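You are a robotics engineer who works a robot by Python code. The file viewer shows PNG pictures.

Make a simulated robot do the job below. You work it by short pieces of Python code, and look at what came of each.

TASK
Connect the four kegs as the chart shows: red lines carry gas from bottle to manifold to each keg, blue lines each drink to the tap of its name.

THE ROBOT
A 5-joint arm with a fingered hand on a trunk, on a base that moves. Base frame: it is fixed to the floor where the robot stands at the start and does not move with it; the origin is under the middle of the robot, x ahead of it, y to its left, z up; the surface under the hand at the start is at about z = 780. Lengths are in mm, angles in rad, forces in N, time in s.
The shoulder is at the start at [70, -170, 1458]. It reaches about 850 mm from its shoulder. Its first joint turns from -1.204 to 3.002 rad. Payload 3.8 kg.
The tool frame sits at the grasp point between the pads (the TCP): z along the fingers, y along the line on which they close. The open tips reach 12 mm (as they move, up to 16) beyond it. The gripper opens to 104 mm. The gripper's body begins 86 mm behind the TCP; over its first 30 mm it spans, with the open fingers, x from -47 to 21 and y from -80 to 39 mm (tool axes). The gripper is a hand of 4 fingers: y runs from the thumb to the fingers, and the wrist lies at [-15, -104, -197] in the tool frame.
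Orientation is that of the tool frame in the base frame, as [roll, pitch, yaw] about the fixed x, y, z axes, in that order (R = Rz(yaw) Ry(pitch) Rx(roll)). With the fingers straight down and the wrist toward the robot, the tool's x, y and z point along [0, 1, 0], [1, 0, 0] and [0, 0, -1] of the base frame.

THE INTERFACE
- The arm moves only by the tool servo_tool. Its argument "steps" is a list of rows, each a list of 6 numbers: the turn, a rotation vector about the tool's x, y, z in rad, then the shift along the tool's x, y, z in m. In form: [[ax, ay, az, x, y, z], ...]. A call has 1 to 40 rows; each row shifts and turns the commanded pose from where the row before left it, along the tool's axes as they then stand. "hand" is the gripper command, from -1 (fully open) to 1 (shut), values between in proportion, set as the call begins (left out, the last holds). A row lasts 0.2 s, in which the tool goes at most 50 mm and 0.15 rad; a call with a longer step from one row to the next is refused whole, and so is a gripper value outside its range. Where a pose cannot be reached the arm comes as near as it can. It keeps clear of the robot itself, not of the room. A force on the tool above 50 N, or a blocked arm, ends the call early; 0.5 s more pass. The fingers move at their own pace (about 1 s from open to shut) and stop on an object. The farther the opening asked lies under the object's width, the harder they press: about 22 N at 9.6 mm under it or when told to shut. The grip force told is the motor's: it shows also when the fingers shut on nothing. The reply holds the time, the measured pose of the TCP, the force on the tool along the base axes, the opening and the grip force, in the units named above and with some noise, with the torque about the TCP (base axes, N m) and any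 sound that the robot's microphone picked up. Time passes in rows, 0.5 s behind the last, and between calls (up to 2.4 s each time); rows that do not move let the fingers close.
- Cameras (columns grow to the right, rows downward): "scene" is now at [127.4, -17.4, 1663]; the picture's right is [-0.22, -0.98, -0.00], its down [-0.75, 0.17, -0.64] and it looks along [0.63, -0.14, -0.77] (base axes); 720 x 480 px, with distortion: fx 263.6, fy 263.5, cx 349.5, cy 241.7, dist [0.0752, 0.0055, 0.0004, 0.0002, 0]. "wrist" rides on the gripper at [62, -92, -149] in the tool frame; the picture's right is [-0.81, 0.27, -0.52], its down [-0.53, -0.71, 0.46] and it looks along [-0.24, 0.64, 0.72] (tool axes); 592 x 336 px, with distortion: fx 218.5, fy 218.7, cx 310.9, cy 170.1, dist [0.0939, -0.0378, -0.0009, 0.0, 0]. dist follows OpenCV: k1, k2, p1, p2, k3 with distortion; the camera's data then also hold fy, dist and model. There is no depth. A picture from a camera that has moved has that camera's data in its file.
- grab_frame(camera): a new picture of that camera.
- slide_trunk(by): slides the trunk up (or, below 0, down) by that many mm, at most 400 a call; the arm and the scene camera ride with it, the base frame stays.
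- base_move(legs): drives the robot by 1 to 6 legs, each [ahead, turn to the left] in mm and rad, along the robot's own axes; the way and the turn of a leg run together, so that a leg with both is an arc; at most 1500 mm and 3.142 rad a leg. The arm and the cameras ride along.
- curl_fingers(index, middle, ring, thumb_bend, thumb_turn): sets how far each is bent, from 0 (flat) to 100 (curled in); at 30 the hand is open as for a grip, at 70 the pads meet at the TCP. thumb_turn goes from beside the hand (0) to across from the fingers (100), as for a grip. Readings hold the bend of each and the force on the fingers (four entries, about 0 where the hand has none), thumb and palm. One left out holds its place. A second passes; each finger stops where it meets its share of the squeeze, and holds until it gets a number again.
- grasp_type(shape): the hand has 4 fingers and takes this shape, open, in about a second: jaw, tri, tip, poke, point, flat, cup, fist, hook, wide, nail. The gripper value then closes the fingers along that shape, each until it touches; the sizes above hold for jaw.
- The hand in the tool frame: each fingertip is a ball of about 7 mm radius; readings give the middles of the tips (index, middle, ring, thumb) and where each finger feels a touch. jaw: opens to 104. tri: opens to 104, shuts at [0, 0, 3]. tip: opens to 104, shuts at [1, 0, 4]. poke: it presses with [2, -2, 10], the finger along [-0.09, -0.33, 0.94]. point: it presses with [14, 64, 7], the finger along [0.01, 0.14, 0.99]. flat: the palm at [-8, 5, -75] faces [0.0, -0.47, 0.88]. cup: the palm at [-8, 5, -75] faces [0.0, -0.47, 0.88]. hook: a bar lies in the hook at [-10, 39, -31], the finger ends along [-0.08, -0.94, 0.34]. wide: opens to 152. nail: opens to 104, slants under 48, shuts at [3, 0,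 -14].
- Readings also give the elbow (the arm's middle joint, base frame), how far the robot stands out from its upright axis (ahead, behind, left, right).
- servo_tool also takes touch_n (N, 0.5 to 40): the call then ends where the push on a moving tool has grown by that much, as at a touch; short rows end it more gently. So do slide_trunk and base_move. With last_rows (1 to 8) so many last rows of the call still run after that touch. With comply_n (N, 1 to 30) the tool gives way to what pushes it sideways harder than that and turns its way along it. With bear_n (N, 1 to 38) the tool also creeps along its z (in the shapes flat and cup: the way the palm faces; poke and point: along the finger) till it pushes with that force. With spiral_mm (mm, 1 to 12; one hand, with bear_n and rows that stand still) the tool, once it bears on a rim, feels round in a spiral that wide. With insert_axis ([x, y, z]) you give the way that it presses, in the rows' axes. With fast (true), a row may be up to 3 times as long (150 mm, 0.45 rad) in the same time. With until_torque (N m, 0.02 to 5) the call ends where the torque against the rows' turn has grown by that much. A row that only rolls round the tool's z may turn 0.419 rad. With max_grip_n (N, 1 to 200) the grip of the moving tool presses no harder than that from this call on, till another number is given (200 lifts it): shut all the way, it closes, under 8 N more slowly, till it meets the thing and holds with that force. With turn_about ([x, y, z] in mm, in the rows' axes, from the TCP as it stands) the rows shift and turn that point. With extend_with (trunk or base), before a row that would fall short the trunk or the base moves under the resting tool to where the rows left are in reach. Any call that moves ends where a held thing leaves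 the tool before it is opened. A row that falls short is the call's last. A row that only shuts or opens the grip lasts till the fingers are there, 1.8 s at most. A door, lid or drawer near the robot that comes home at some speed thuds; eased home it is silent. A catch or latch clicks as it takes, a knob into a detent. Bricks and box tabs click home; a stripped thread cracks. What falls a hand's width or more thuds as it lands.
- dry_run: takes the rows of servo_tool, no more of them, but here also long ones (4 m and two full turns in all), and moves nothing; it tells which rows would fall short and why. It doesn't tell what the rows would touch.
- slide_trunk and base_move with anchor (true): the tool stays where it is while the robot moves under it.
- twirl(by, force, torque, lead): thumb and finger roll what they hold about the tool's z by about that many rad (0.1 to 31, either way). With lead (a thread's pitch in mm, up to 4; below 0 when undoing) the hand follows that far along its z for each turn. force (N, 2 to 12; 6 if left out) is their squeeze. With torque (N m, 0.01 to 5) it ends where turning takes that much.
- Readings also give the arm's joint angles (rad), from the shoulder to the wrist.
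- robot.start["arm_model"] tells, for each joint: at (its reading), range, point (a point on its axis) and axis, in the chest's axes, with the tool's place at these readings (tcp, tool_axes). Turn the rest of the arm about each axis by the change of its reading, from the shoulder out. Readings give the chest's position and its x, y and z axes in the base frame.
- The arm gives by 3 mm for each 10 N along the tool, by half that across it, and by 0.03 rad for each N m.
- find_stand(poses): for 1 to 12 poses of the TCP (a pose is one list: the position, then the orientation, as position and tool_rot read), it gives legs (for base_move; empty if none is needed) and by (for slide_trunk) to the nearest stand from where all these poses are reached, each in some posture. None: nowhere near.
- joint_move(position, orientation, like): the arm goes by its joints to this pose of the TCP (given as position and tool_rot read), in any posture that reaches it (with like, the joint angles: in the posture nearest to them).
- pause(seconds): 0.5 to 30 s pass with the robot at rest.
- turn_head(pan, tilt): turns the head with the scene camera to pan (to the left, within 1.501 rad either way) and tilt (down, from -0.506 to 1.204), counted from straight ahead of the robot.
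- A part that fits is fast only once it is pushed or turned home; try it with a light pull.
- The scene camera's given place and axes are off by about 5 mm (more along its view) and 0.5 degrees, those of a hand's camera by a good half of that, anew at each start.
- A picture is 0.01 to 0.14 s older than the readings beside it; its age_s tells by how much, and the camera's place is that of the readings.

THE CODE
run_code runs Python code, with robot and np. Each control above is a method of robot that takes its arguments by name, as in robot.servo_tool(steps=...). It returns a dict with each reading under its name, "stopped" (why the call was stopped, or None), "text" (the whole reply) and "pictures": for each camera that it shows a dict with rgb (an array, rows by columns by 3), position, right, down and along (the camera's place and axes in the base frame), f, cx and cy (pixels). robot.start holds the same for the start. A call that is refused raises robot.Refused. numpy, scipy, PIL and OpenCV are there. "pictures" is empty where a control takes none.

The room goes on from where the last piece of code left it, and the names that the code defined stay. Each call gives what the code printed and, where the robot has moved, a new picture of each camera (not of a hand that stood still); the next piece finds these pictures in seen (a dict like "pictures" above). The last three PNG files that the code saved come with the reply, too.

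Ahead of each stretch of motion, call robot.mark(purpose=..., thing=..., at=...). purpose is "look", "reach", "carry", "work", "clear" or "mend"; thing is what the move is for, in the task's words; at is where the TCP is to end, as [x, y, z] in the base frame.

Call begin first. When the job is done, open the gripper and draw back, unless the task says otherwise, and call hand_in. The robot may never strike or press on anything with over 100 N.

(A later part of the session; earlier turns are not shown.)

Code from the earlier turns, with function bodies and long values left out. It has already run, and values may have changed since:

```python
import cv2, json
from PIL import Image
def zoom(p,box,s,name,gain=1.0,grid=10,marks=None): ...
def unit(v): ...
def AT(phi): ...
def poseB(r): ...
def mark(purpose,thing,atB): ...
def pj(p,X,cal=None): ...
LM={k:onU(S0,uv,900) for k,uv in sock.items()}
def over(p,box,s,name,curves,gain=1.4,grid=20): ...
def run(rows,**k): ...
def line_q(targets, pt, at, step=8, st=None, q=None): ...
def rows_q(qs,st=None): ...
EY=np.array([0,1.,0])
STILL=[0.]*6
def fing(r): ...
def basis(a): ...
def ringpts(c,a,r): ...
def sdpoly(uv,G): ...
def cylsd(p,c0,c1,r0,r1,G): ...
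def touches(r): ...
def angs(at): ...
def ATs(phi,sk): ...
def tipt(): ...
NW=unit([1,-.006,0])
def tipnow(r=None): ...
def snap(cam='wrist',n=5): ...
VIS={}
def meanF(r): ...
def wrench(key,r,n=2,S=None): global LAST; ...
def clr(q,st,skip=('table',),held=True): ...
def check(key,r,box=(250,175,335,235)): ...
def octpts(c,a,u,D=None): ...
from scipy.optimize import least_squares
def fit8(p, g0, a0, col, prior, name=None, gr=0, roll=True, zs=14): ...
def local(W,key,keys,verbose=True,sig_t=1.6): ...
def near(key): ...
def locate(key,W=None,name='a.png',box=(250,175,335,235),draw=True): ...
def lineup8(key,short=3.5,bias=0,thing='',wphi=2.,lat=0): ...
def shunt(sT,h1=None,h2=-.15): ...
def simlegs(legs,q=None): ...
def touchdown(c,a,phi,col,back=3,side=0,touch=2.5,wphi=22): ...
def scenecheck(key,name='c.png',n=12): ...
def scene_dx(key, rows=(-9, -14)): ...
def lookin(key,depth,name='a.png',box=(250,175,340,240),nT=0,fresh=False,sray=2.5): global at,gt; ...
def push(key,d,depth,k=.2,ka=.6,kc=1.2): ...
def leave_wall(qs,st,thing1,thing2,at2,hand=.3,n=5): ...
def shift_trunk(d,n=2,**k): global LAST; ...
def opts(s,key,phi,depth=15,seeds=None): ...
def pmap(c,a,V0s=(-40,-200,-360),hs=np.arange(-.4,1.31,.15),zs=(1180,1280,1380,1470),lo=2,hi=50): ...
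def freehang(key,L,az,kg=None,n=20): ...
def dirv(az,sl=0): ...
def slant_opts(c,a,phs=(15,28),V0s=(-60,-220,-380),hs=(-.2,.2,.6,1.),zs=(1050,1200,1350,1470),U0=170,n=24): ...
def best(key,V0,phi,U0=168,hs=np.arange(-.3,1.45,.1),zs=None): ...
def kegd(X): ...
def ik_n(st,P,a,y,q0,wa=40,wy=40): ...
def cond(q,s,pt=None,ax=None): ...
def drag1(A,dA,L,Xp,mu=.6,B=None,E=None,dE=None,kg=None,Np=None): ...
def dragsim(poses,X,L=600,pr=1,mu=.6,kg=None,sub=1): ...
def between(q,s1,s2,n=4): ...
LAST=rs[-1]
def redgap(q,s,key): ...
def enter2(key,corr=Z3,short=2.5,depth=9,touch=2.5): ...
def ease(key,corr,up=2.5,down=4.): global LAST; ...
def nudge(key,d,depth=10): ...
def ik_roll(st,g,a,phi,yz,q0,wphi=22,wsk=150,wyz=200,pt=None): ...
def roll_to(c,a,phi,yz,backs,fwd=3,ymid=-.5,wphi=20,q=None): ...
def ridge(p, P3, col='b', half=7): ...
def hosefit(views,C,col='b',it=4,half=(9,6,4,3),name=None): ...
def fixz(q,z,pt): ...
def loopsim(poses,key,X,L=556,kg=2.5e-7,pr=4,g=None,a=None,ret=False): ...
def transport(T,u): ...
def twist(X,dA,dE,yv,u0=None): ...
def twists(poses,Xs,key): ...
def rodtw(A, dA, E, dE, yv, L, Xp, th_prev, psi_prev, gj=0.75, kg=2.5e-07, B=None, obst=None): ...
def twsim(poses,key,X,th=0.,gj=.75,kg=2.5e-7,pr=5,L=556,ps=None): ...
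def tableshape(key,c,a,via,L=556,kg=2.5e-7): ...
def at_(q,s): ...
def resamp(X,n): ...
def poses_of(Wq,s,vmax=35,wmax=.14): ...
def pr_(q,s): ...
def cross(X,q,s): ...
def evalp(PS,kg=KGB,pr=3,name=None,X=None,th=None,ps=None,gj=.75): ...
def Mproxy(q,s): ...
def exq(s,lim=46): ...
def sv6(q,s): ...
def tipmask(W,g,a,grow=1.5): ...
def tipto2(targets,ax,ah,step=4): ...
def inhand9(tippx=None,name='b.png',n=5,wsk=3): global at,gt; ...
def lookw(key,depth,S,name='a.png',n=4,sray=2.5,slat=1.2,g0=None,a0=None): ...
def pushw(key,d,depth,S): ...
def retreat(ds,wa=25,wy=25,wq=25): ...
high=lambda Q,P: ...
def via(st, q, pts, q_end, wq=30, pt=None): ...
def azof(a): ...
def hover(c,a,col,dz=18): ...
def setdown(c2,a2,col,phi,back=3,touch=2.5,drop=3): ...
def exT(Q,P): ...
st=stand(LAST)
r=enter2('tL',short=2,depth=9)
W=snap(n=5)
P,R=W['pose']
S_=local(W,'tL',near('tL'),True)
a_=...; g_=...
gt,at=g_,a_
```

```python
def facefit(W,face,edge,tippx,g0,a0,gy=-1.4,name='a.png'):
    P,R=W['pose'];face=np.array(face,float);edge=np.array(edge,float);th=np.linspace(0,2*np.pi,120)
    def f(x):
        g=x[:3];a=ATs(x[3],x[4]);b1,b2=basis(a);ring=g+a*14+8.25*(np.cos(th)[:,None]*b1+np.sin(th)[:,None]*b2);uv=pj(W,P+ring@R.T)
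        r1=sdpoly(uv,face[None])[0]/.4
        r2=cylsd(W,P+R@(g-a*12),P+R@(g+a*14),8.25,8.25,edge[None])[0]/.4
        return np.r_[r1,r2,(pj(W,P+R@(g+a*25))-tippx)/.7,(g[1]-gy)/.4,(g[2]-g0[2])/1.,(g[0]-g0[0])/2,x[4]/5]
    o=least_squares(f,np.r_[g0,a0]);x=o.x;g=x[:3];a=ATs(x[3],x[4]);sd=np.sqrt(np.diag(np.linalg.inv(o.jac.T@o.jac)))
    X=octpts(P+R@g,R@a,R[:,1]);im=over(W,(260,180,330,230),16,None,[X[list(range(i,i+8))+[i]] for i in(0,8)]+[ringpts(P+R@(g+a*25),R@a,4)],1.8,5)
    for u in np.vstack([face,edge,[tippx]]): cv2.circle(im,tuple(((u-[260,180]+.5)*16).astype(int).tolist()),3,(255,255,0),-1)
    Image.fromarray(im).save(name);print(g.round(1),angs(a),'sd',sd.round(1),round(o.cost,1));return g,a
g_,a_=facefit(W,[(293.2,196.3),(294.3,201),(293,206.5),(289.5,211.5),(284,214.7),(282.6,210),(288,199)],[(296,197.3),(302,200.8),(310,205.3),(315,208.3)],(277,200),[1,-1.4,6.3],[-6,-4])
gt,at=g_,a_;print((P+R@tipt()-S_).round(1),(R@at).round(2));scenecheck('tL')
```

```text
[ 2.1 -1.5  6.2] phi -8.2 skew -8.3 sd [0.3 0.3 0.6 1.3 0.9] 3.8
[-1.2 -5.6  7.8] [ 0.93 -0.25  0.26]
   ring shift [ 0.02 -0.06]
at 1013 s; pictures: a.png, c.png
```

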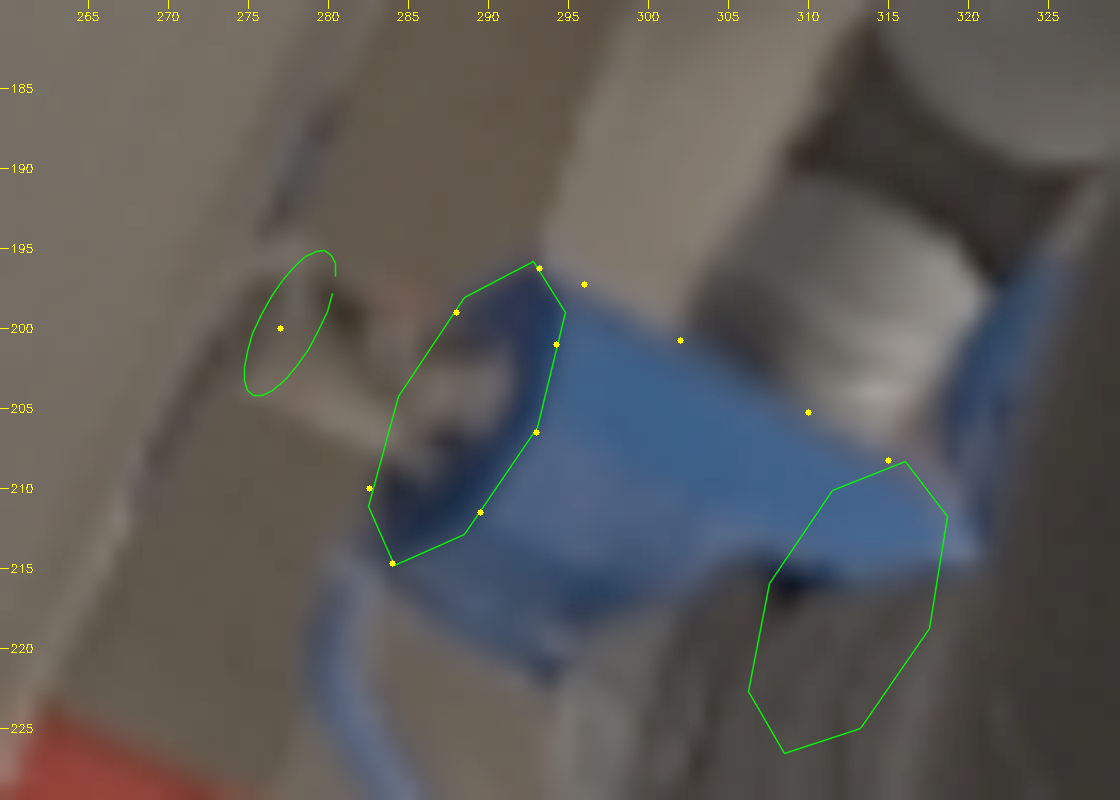

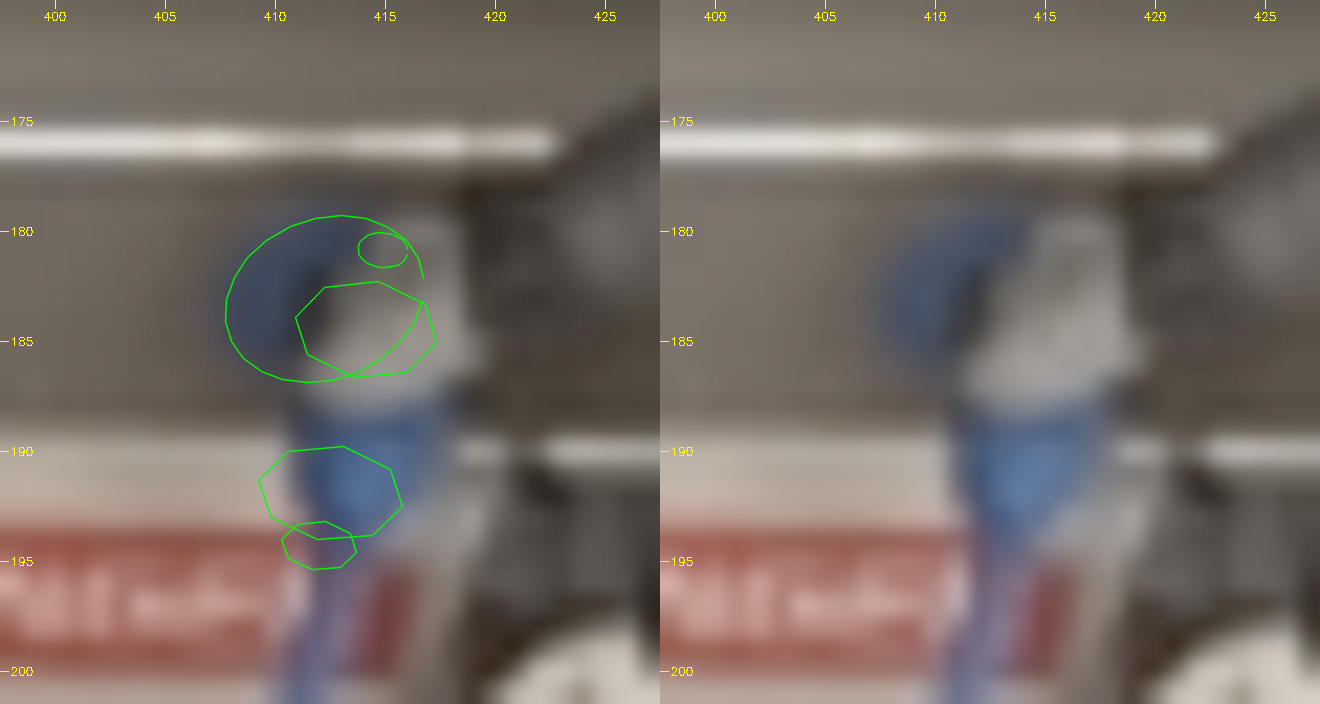

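```python
scene_dx('tL')
S=VIS['Sc'];np.set_printoptions(linewidth=200)
print(np.arange(406,424));
for y in range(184,203): print(y,(S['rgb'][y,406:424,2].astype(int)-S['rgb'][y,406:424,0]).tolist())
c=P+R@gt+LM['tL']-S_;a=R@at
print([pj(S,c-a*t).round(1).tolist() for t in (0,6,12,20,30)],pj(S,LM['tL']),pj(S,c+EY)-pj(S,c))
```

```text
row 190 luma 414.21 chroma 414.25 model 412.93 [118, 118, 120, 121, 124, 114, 54, 40, 50, 58, 64, 59, 58, 72, 106, 93]
   row 191 luma 413.15 chroma 414.19 model 412.74 [115, 116, 119, 123, 128, 121, 55, 37, 54, 65, 67, 62, 67, 70, 70, 66]
   row 192 luma 413.51 chroma 414.3 model 412.67 [116, 118, 120, 123, 128, 127, 65, 37, 55, 69, 65, 68, 79, 83, 87, 70]
   px per mm along rd [-0.302  0.238] along ray [-0.304  0.23 ]
[406 407 408 409 410 411 412 413 414 415 416 417 418 419 420 421 422 423]
184 [-10, -1, 14, 23, 19, 7, -2, -8, -11, -13, -14, -13, -12, -9, -8, -6, -7, -7]
185 [-12, -4, 8, 17, 15, 5, -3, -9, -12, -13, -13, -12, -11, -10, -10, -8, -9, -9]
186 [-14, -8, -1, 6, 7, 2, -5, -10, -11, -11, -10, -8, -8, -10, -11, -10, -11, -12]
187 [-14, -13, -9, -5, -1, -1, -2, -3, -3, 0, 3, 5, 0, -7, -11, -12, -13, -12]
188 [-16, -16, -15, -11, -6, 2, 10, 12, 15, 19, 24, 20, 8, -5, -10, -12, -12, -13]
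189 [-20, -20, -19, -17, -8, 8, 24, 35, 39, 42, 42, 30, 9, -6, -11, -12, -13, -14]
190 [-23, -24, -23, -20, -9, 12, 36, 51, 57, 58, 51, 32, 8, -7, -11, -11, -11, -13]
191 [-26, -26, -26, -23, -12, 11, 38, 57, 65, 63, 50, 27, 6, -7, -9, -8, -8, -10]
192 [-32, -32, -32, -30, -21, 2, 33, 56, 64, 58, 40, 18, 0, -7, -9, -7, -6, -6]
193 [-46, -45, -44, -44, -36, -14, 20, 47, 53, 42, 23, 4, -5, -8, -8, -7, -6, -5]
194 [-61, -60, -60, -60, -54, -31, 5, 31, 33, 17, 0, -8, -11, -9, -8, -6, -6, -5]
195 [-68, -67, -66, -68, -61, -37, -2, 19, 11, -9, -18, -18, -14, -11, -8, -6, -6, -6]
196 [-65, -64, -64, -65, -57, -31, 0, 10, -7, -28, -32, -24, -16, -12, -9, -7, -6, -7]
197 [-62, -63, -63, -63, -49, -20, 7, 8, -18, -38, -37, -26, -18, -13, -10, -8, -8, -9]
198 [-66, -65, -66, -61, -42, -8, 16, 6, -23, -41, -37, -25, -17, -13, -11, -10, -11, -12]
199 [-66, -66, -64, -57, -32, 3, 21, 4, -26, -39, -33, -22, -16, -14, -13, -14, -15, -18]
200 [-55, -54, -52, -42, -16, 16, 24, 3, -24, -33, -26, -18, -15, -14, -15, -17, -20, -22]
201 [-38, -38, -35, -23, 2, 27, 26, 3, -18, -24, -20, -16, -15, -15, -18, -21, -24, -25]
202 [-30, -28, -24, -9, 15, 30, 21, -1, -16, -19, -17, -15, -16, -17, -21, -24, -26, -26]
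[[413.2, 188.4], [412.9, 190.2], [412.5, 191.9], [412.0, 194.2], [411.4, 197.1]] [412.218 183.12 ] [-0.38  -0.001]
at 1013 s; pictures: none, as the robot has not moved
```

```python
AH=ATs(11.3,.5);rd=unit(np.array([0,.62,-.78]))
t0,_=tipnow();ah=poseB(LAST)[1]@AH
mark('mend','the blue LAGER plug into the LAGER tap',poseB(LAST)[0]+rd*8-NW*3)
qs=line_q([(t0-NW*3.8,ah),(t0-NW*4.5+rd*8,ah)],tipt(),AH,3)
r=run(rows_q(qs)+[STILL]*2);fing(r);print(meanF(r))
W=snap(n=4);P,R=W['pose'];S_=local(W,'tL',near('tL'),True);VIS['W']=W;VIS['S']=S_
X=octpts(P+R@gt,R@at,R[:,1]);i1=over(W,(260,180,330,230),14,None,[X[list(range(i,i+8))+[i]] for i in(0,8)]+[ringpts(S_,NW,12.3)],1.8,5);i2=zoom(W,(260,180,330,230),14,None,1.8,5);Image.fromarray(np.vstack([i1,i2])).save('a.png')
scenecheck('tL',n=6);scene_dx('tL')
```

```text
t=1014.9 stop=None P=[ 884.6 -335.5 1196.9] F=[-0.6 -0.5  0.6] T=[-0.01 -0.04 -0.01] w=8.7 gf=21.9 q=[-0.846  2.197  1.204  0.86  -1.735] st=[ 168.578 -197.539    0.472 1392.6  ]
    ['mean force: [0.28, 0.41, -0.23]', 'touch: [[1.1, 5.9, 4.3], -, -, [1.6, -8.9, 3.3]]', "joints allow a turn about the tool's z of: [0.0, 0.0]"]
   tips [[1.2, 9.7, 4.1], [-8.0, -1.8, -57.7], [-25.7, -3.9, -66.4], [2.2, -13.6, 3.7]] forces [20.2, 0.1, 0.0, 0.0, 19.6, 0.0] bend [67.0, 100.0, 100.0, 65.0, 100.0]
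[ 0.226  0.442 -0.23 ]
   local [0.8 0.1 0.4] {'kTg': ([-0.9, -0.0], 0.97), 'kTo': ([-0.8, -0.5], 0.99)}
   ring shift [ 0.03 -0.07]
   row 193 luma 410.84 chroma 411.81 model 410.5 [102, 102, 101, 102, 102, 48, 28, 46, 59, 66, 62, 66, 65, 81, 83, 60]
   row 194 luma 410.49 chroma 411.67 model 410.33 [49, 50, 48, 48, 52, 39, 31, 50, 66, 68, 67, 74, 66, 79, 74, 48]
   px per mm along rd [-0.299  0.234] along ray [-0.3    0.227]
at 1018 s; pictures: scene, wrist, a.png, c.png
```

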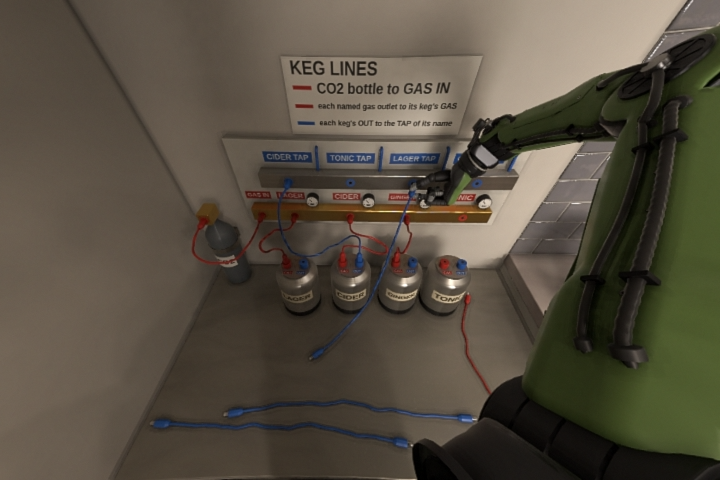

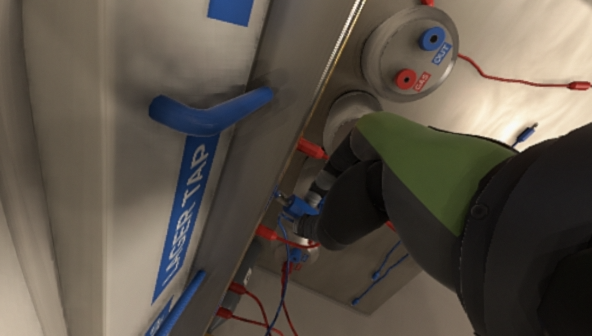

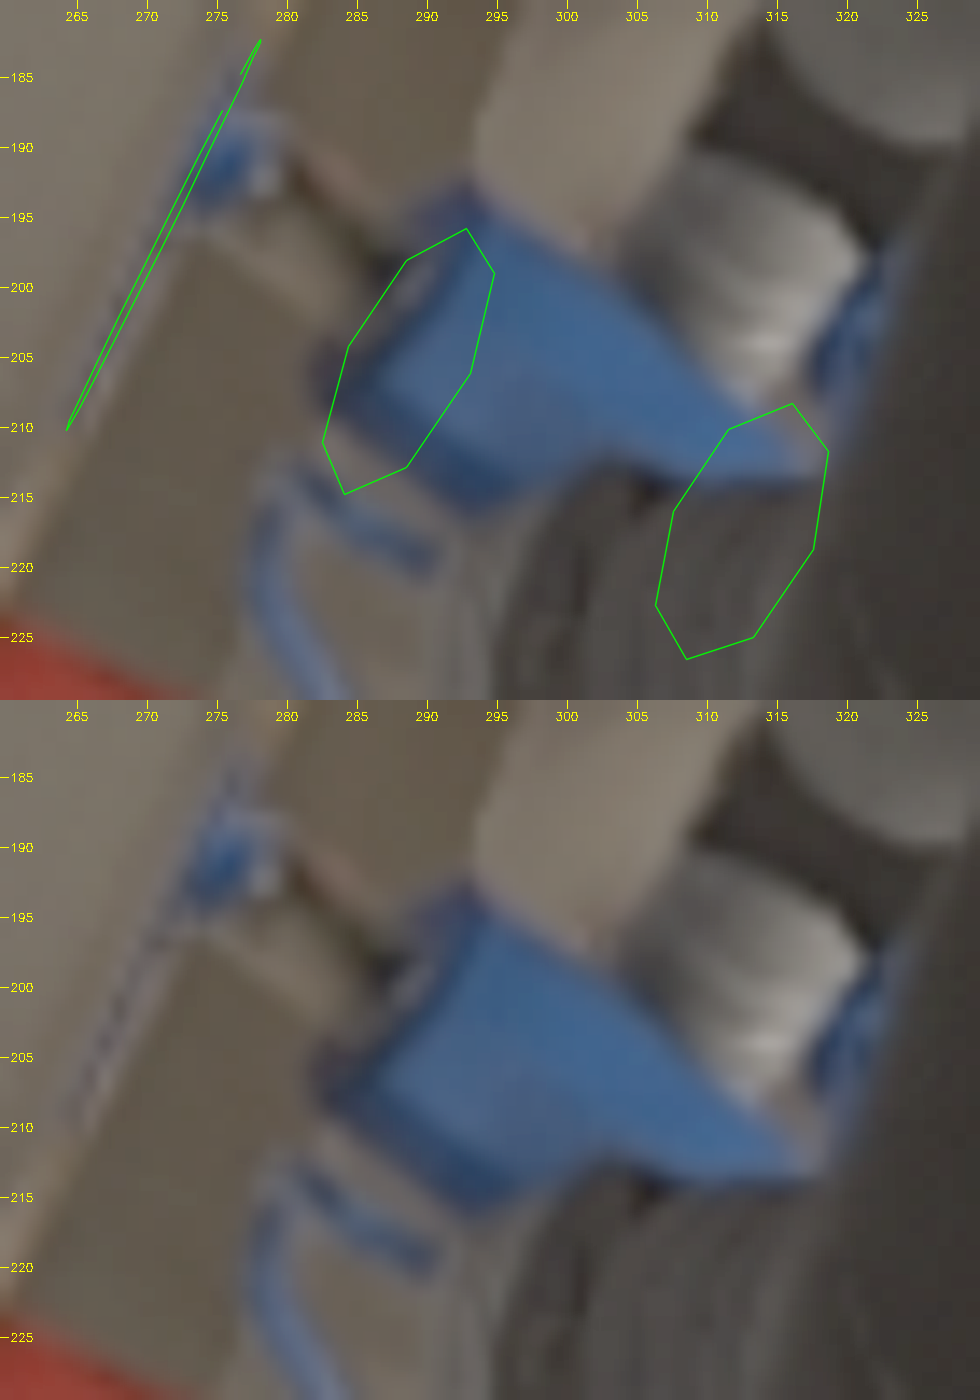

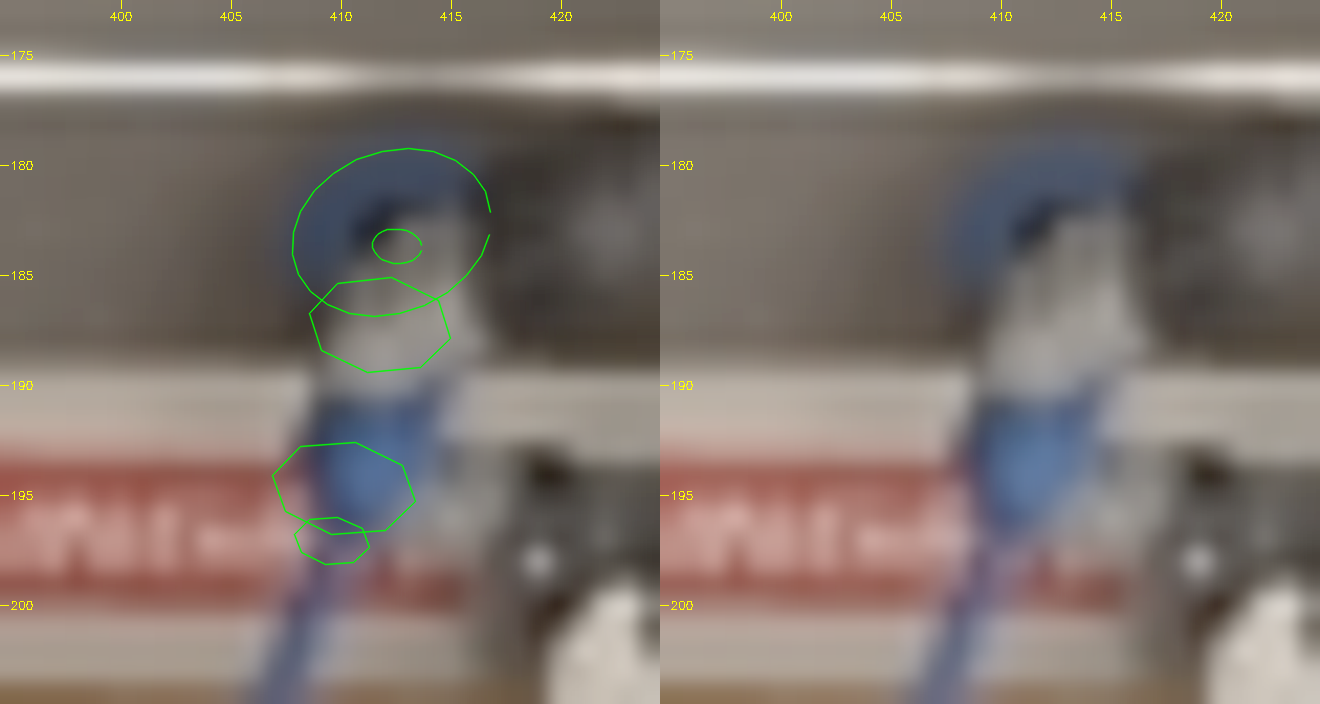

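```python
g_,a_=facefit(W,[(292.3,192.3),(293.3,195),(290.5,201),(287,205.8),(283.8,208.7),(281.7,205.5),(288.3,195.3)],[(296,195.2),(302,199.6),(310,206.3),(286,211.3),(291,215.2)],(277,192.6),[2,-1.6,4.5],[-6,4],gy=-1.7)
gt,at=g_,a_;print((P+R@tipt()-S_).round(1),(R@at).round(2),pj(W,S_));locate('tL',draw=False);scenecheck('tL',n=6);scene_dx('tL')
```

```text
[ 4.6 -1.6  5. ] phi -6.1 skew 3.1 sd [0.2 0.3 0.6 1.2 0.9] 6.8
[-1.2 -2.7 -3.9] [ 0.95 -0.3   0.06] [271.293 196.029]
   local [0.8 0.1 0.4] {'kTg': ([-0.9, -0.0], 0.97), 'kTo': ([-0.8, -0.5], 0.99)}
   tip-sock [-1.2 -2.7 -3.9] along 1.3 across -4.6 axis [ 0.953 -0.297  0.063] ray [ 0.02  0.63 -0.78] local [0.8 0.1 0.4]
   ring shift [ 0.04 -0.06]
   row 192 luma 411.45 chroma 412.06 model 411.01 [120, 117, 115, 117, 120, 93, 37, 37, 48, 57, 49, 60, 101, 116, 123, 123]
   row 193 luma 410.95 chroma 411.83 model 410.84 [102, 101, 101, 102, 102, 51, 28, 46, 58, 69, 62, 60, 65, 80, 83, 60]
   px per mm along rd [-0.289  0.243] along ray [-0.29   0.239]
at 1021 s; pictures: a.png, c.png
```

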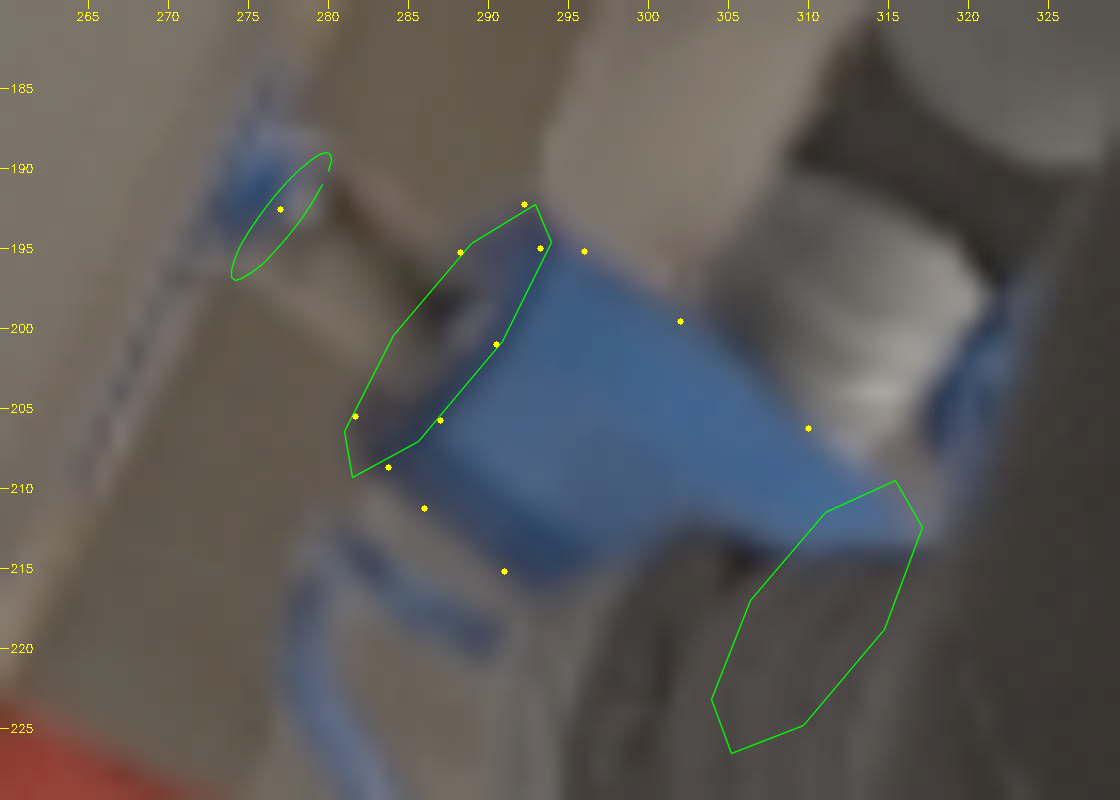

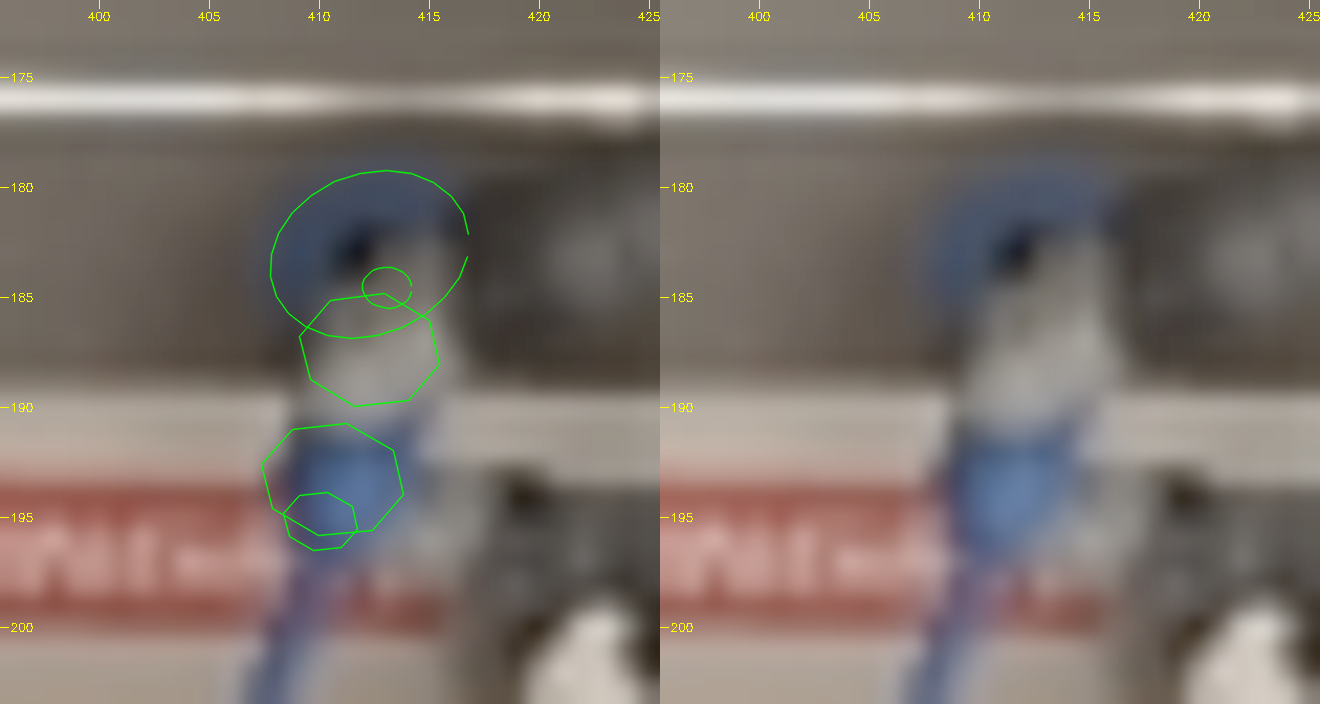

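```python
t0,_=tipnow();ah=poseB(LAST)[1]@AH;corr=VIS['lat']*4.9+VIS['rd']*1.0
mark('work','the blue LAGER plug into the LAGER tap',poseB(LAST)[0]+NW*14)
qs=line_q([(t0+corr*.8-NW*.8,ah),(t0+corr,ah),(t0+corr+NW*8,ah)],tipt(),AH,1.6)
r=run(rows_q(qs),touch_n=2.);print('went',(tipnow()[0]-t0).round(1),corr.round(1));fing(r)
F,M,h=wrench('tL',r,1,S=S_);print(F.round(1),M.round(),h)
W=snap(n=3);P,R=W['pose'];S_=local(W,'tL',near('tL'),True);X=octpts(P+R@gt,R@at,R[:,1])
i1=over(W,(260,180,330,230),14,None,[X[list(range(i,i+8))+[i]] for i in(0,8)]+[ringpts(S_,NW,12.3)],1.8,5);i2=zoom(W,(260,180,330,230),14,None,1.8,5);Image.fromarray(np.vstack([i1,i2])).save('a.png')
```

```text
t=1024.5 stop=stopped in row 10: the force on the tool changed by as much as was asked; the commanded pose now lies on the row's line, as far along as the tool got P=[ 892.2 -330.9 1199.9] F=[-1.7  1.4 -0.7] T=[-0.02 -0.   -0.01] w=8.6 gf=21.8 q=[-0.867  2.236  1.175  0.869 -1.716] st=[ 168.229 -197.18     0.473 1392.6  ]
    ['touch: [[0.4, 7.3, 4.0], -, -, [0.7, -9.1, 3.9]]', "joints allow a turn about the tool's z of: [0.0, 0.0]", "stopped in row 10: the force on the tool changed by as much as was asked; the commanded pose now lies on the row's line, as far along as the tool got"]
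went [7.6 4.7 3.1] [0.  4.4 2.3]
   tips [[1.2, 9.7, 4.1], [-8.0, -1.8, -57.7], [-25.7, -3.9, -66.4], [1.1, -14.2, 2.9]] forces [21.1, 0.0, 0.0, 0.1, 20.8, 0.0] bend [67.0, 100.0, 100.0, 65.0, 100.0]
[-1.4  1.1 -0.9] [-22. -31. -34.] []
   local [ 0.6 -0.1  0.3] {'kTg': ([-0.5, -0.2], 0.97), 'kTo': ([-0.4, -0.7], 0.99)}
at 1025 s; pictures: scene, wrist, a.png
```

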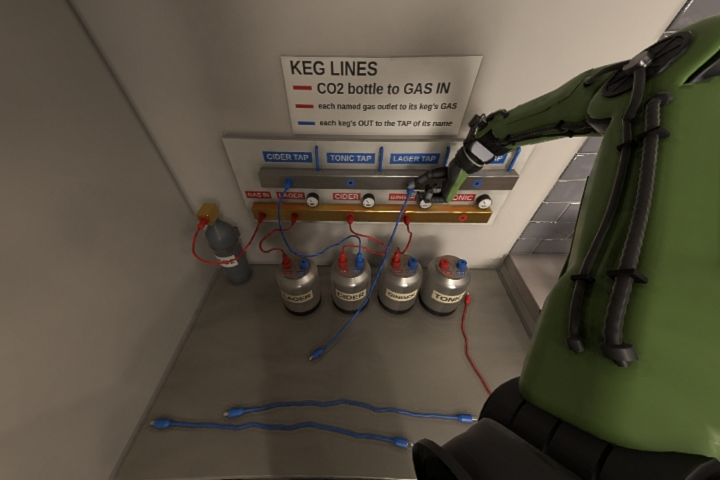

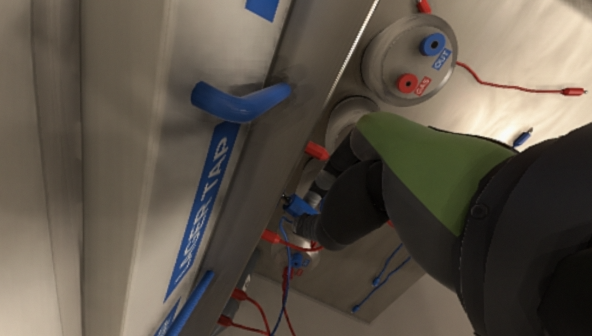

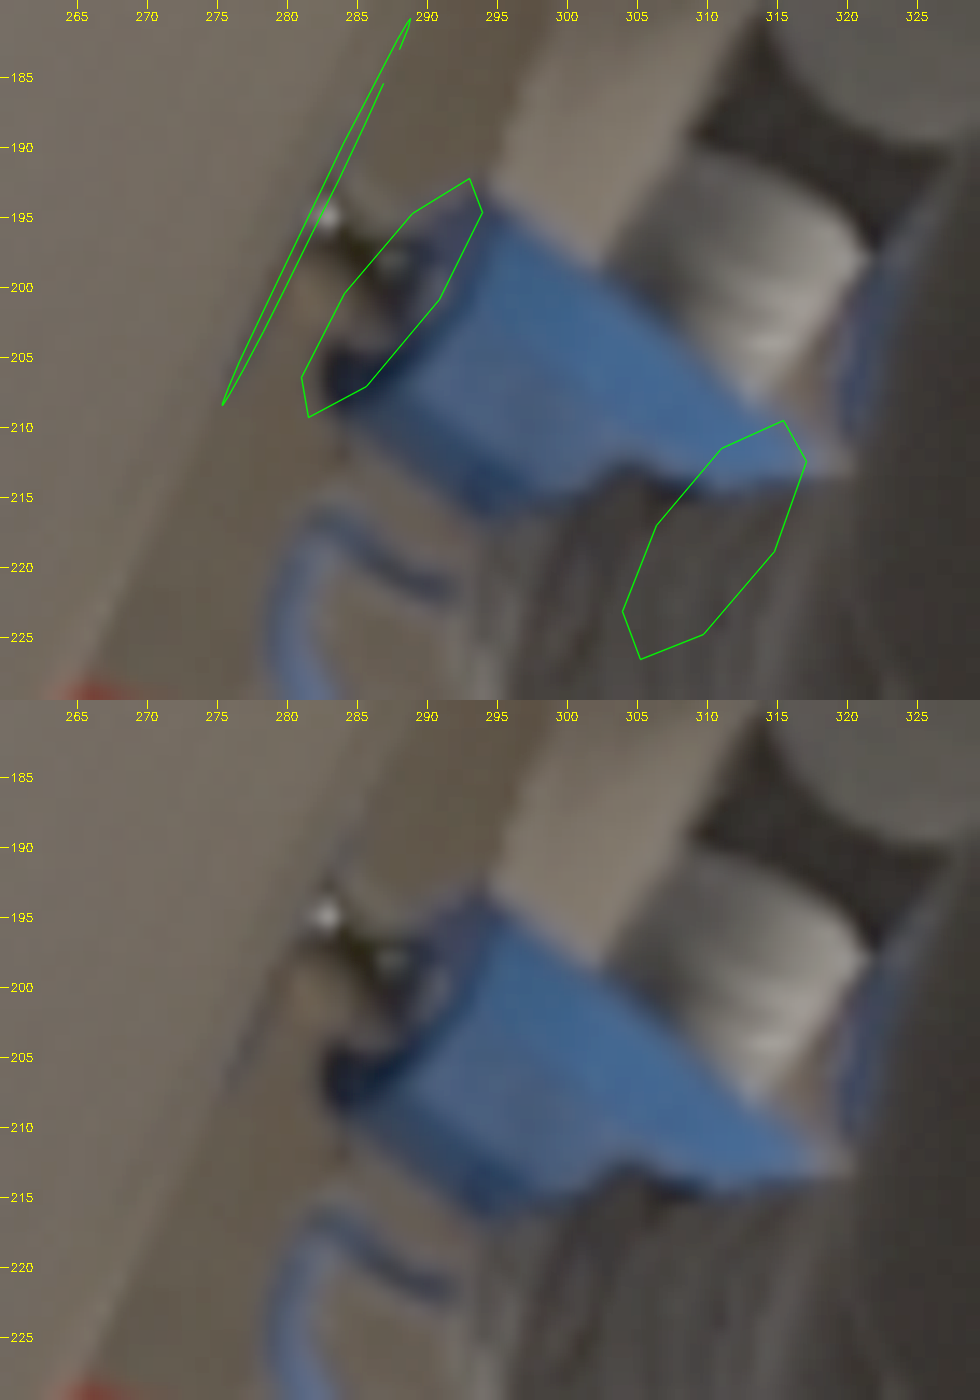

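```python
gt=np.array([3.5,-1.6,5.]);P,R=poseB(LAST);c0=P+R@gt
d=np.array([2.0,-7.8,1.6]);AH=ATs(16,0)
qs=line_q([(c0+d,NW)],gt,AH,1.5);print(len(qs),qs[-1].round(2),clr(qs[-1],st))
r=run(rows_q(qs)+[STILL]*2,touch_n=7);fing(r)
F,M,h=wrench('tL',r,1,S=S_);print(F.round(1),M.round(),h)
g_,a_=lookw('tL',6,S_,g0=gt,a0=AT(12),n=3)
```

```text
7 [-0.82  2.17  1.24  0.78 -1.68] (19, 'tapbar', 18)
t=1026.8 stop=None P=[ 891.7 -337.3 1200.1] F=[-4.9  2.7 -2.8] T=[0.02 0.03 0.11] w=8.8 gf=22.2 q=[-0.815  2.169  1.248  0.778 -1.688] st=[ 167.843 -196.524    0.473 1391.8  ]
    ['mean force: [-4.61, 3.66, -2.74]', 'touch: [[-0.1, 6.6, 4.2], -, -, [-0.4, -8.5, 3.3]]', "joints allow a turn about the tool's z of: [0.0, 0.0]"]
   tips [[1.0, 11.3, 3.7], [-8.0, -1.8, -57.7], [-25.7, -3.9, -66.4], [-1.0, -13.3, 1.3]] forces [21.5, 0.0, 0.0, 0.0, 20.5, 0.1] bend [66.0, 100.0, 100.0, 65.0, 100.0]
[-5.   3.2 -2.9] [  8. -34.  -1.] []
   in hand [ 0.3 -0.2  7.9] phi 5.7 skew -2.4 tip-sock [ 3.2  3.1 -2.7] lean [ 0.   3.2 -2.1] along 3.7 across 1.0 cost 9.5
at 1027 s; pictures: scene, wrist, b.png, a.png
```

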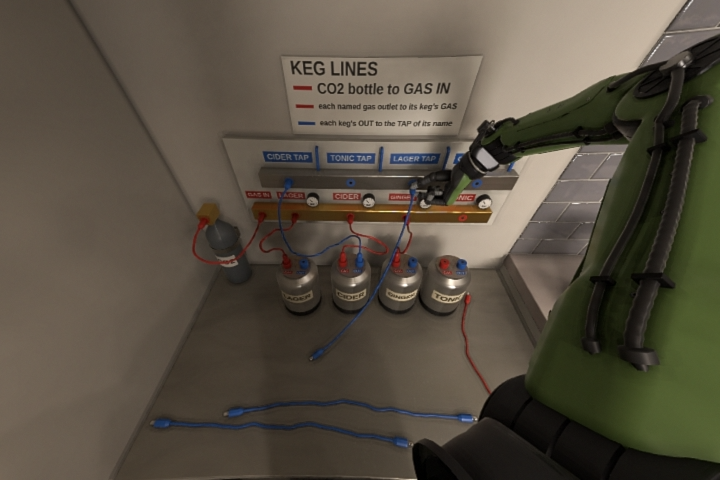

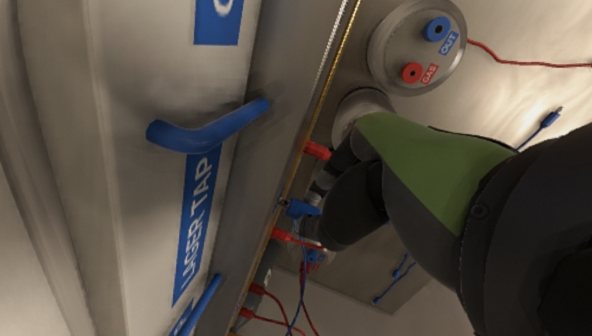

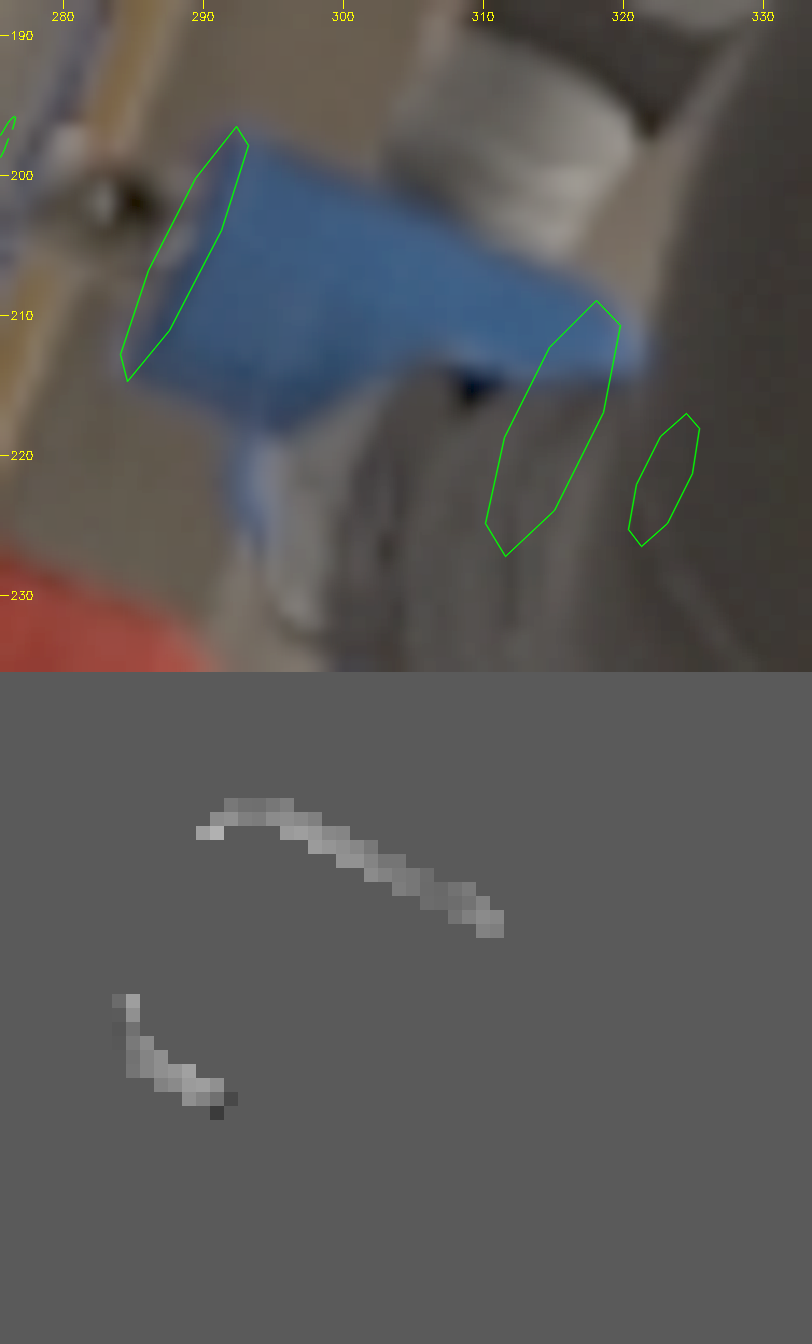

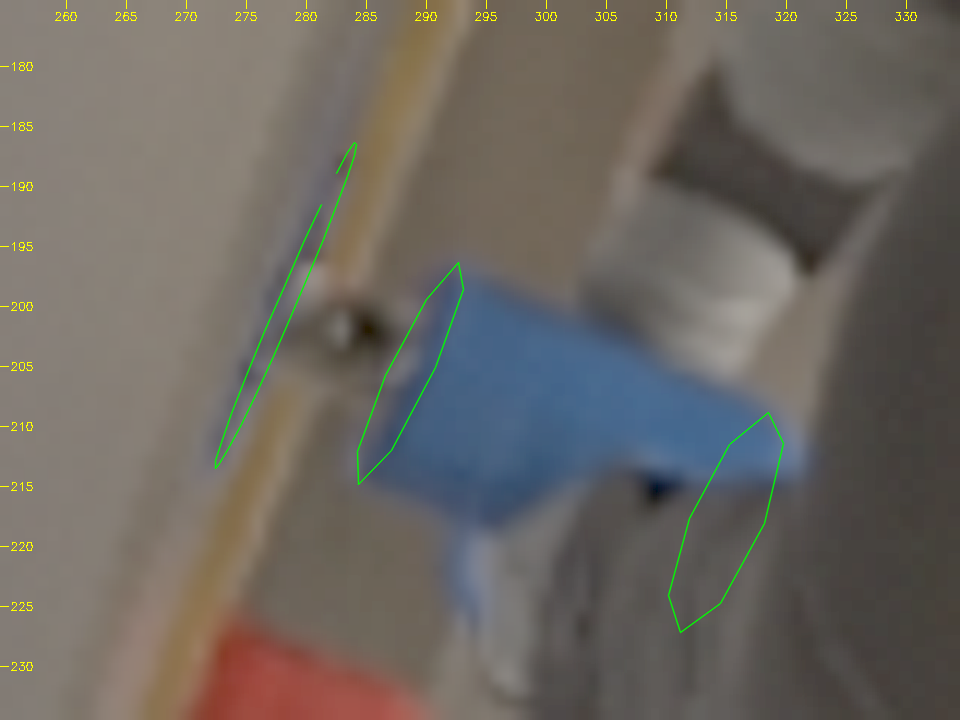

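```python
gt,at=np.array([1.5,-1.2,5.5]),ATs(7,-1)
t0,_=tipnow();AH=ATs(11,0)
qs=line_q([(t0+[.5,2.0,-1.9],NW)],tipt(),AH,.8);print(len(qs),qs[-1].round(2),clr(qs[-1],st))
r=run(rows_q(qs)+[STILL]*2,touch_n=6);fing(r)
F,M,h=wrench('tL',r,1,S=S_);print(F.round(1),M.round(),h)
S_=local(snap(n=2),'tL',near('tL'),False)
g_,a_=lookw('tL',6,S_,g0=gt,a0=at,n=3)
```

```text
5 [-0.88  2.23  1.15  0.89 -1.72] (17, 'tapbar', 18)
t=1028.8 stop=None P=[ 891.  -337.6 1199.3] F=[-6.4  1.7 -0.3] T=[ 0.04 -0.02  0.06] w=8.8 gf=21.9 q=[-0.876  2.231  1.15   0.892 -1.714] st=[ 164.036 -196.708    0.472 1392.7  ]
    ['mean force: [-5.89, 2.87, -0.88]', 'touch: [[-0.5, 7.2, 4.5], -, -, [0.4, -7.8, 2.8]]', "joints allow a turn about the tool's z of: [0.0, 0.0]"]
   tips [[1.0, 11.3, 3.7], [-8.0, -1.8, -57.7], [-25.7, -3.9, -66.4], [-1.0, -13.3, 1.3]] forces [21.1, 0.0, 0.0, 0.1, 21.6, 0.1] bend [66.0, 100.0, 100.0, 65.0, 100.0]
[-6.5  1.3  0. ] [31. 18. 24.] []
   in hand [ 0.3 -0.5  6.8] phi 4.2 skew -2.0 tip-sock [ 2.2  2.2 -3. ] lean [ 0.   2.  -1.6] along 2.5 across 0.6 cost 8.5
at 1029 s; pictures: scene, wrist, b.png, a.png
```

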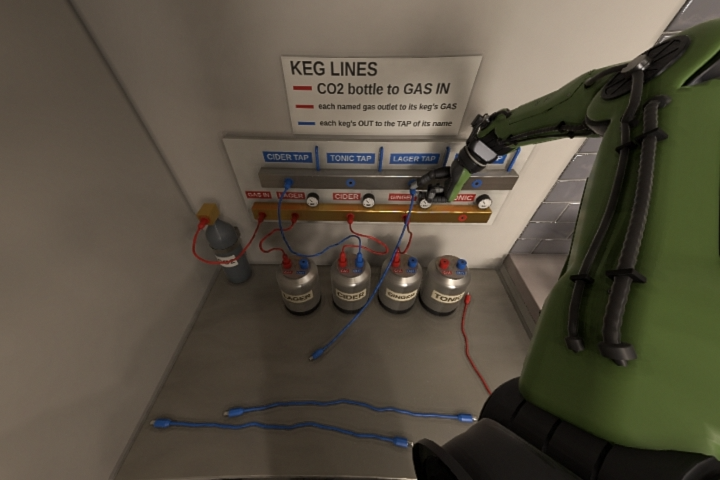

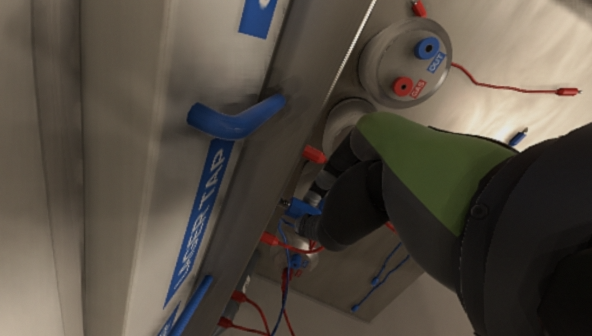

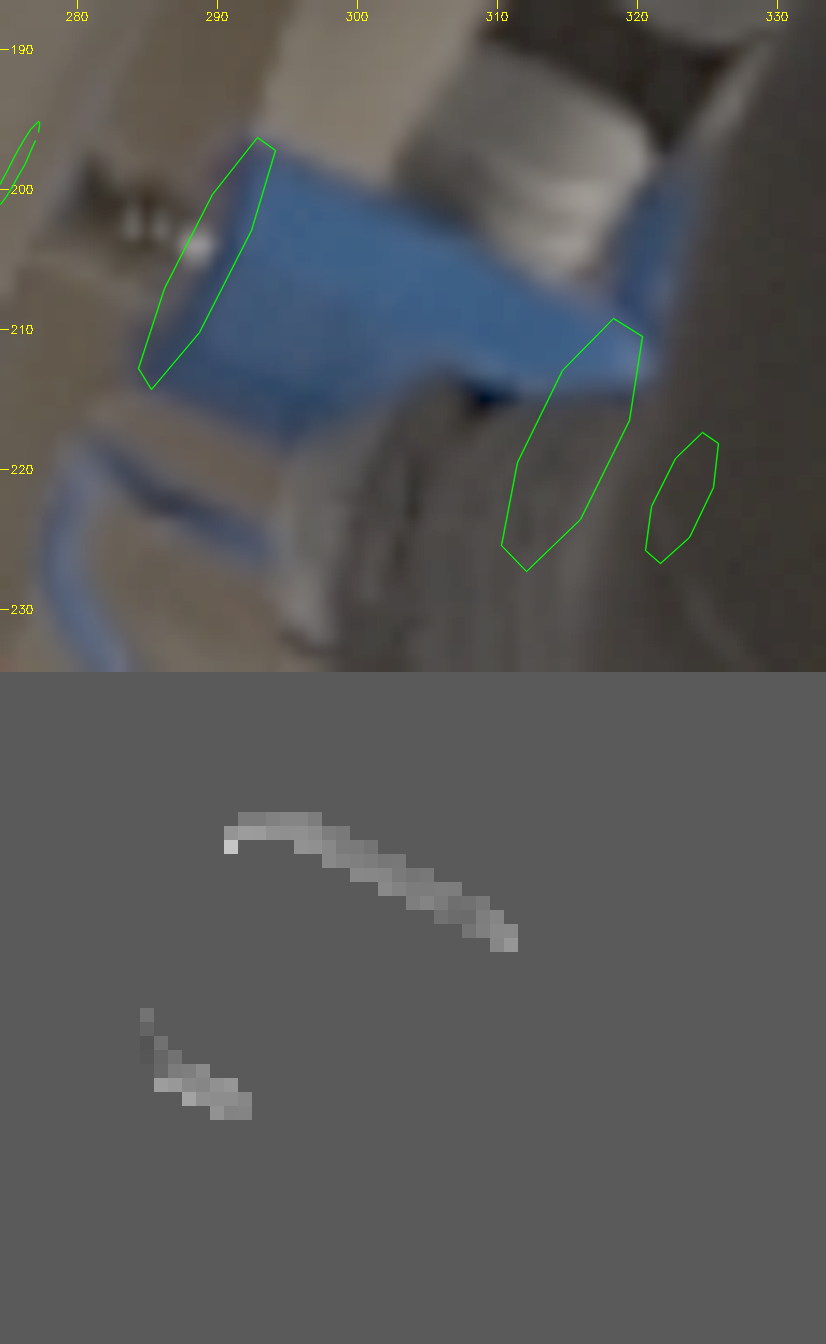

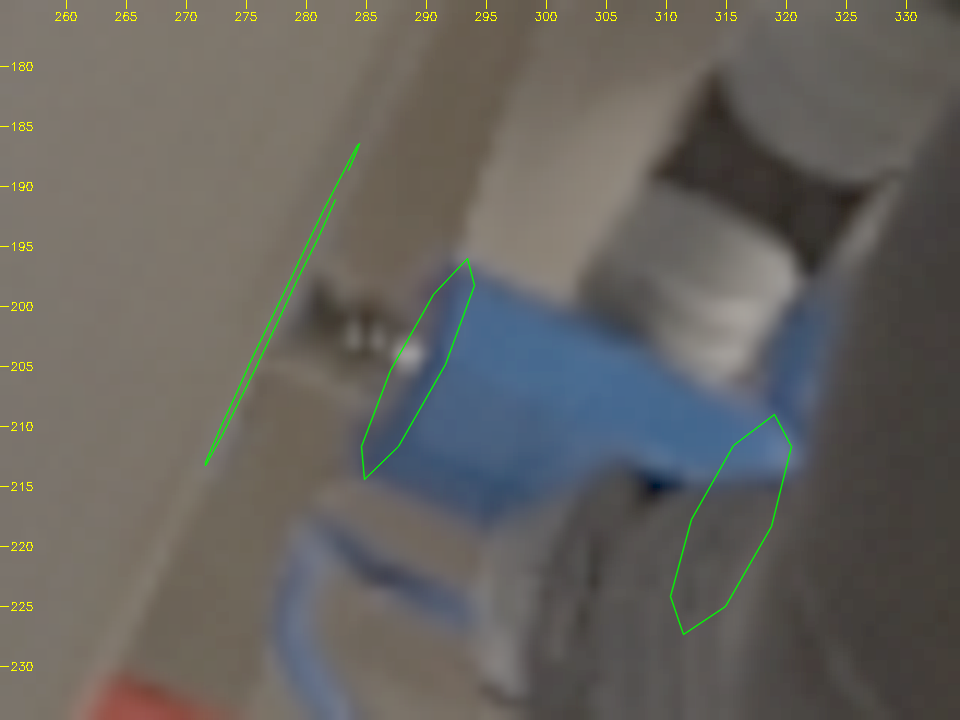

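```python
gt,at=np.array([1.,-1.,5.5]),ATs(5,-1);VIS['S']=S_
F,M=ease('tL',[0,1.7,-.6],up=4.2,down=3.5)
g_,a_=lookw('tL',6,S_,g0=gt,a0=at,n=3)
```

```text
F [-5.9 -0.3  0.6] M [-5. -9. 52.] []
   in hand [ 0.9 -0.7  6.4] phi 3.8 skew -0.3 tip-sock [ 3.6  2.7 -2.5] lean [ 0.   2.5 -1.2] along 2.4 across 1.3 cost 12.9
at 1032 s; pictures: scene, wrist, b.png, a.png
```

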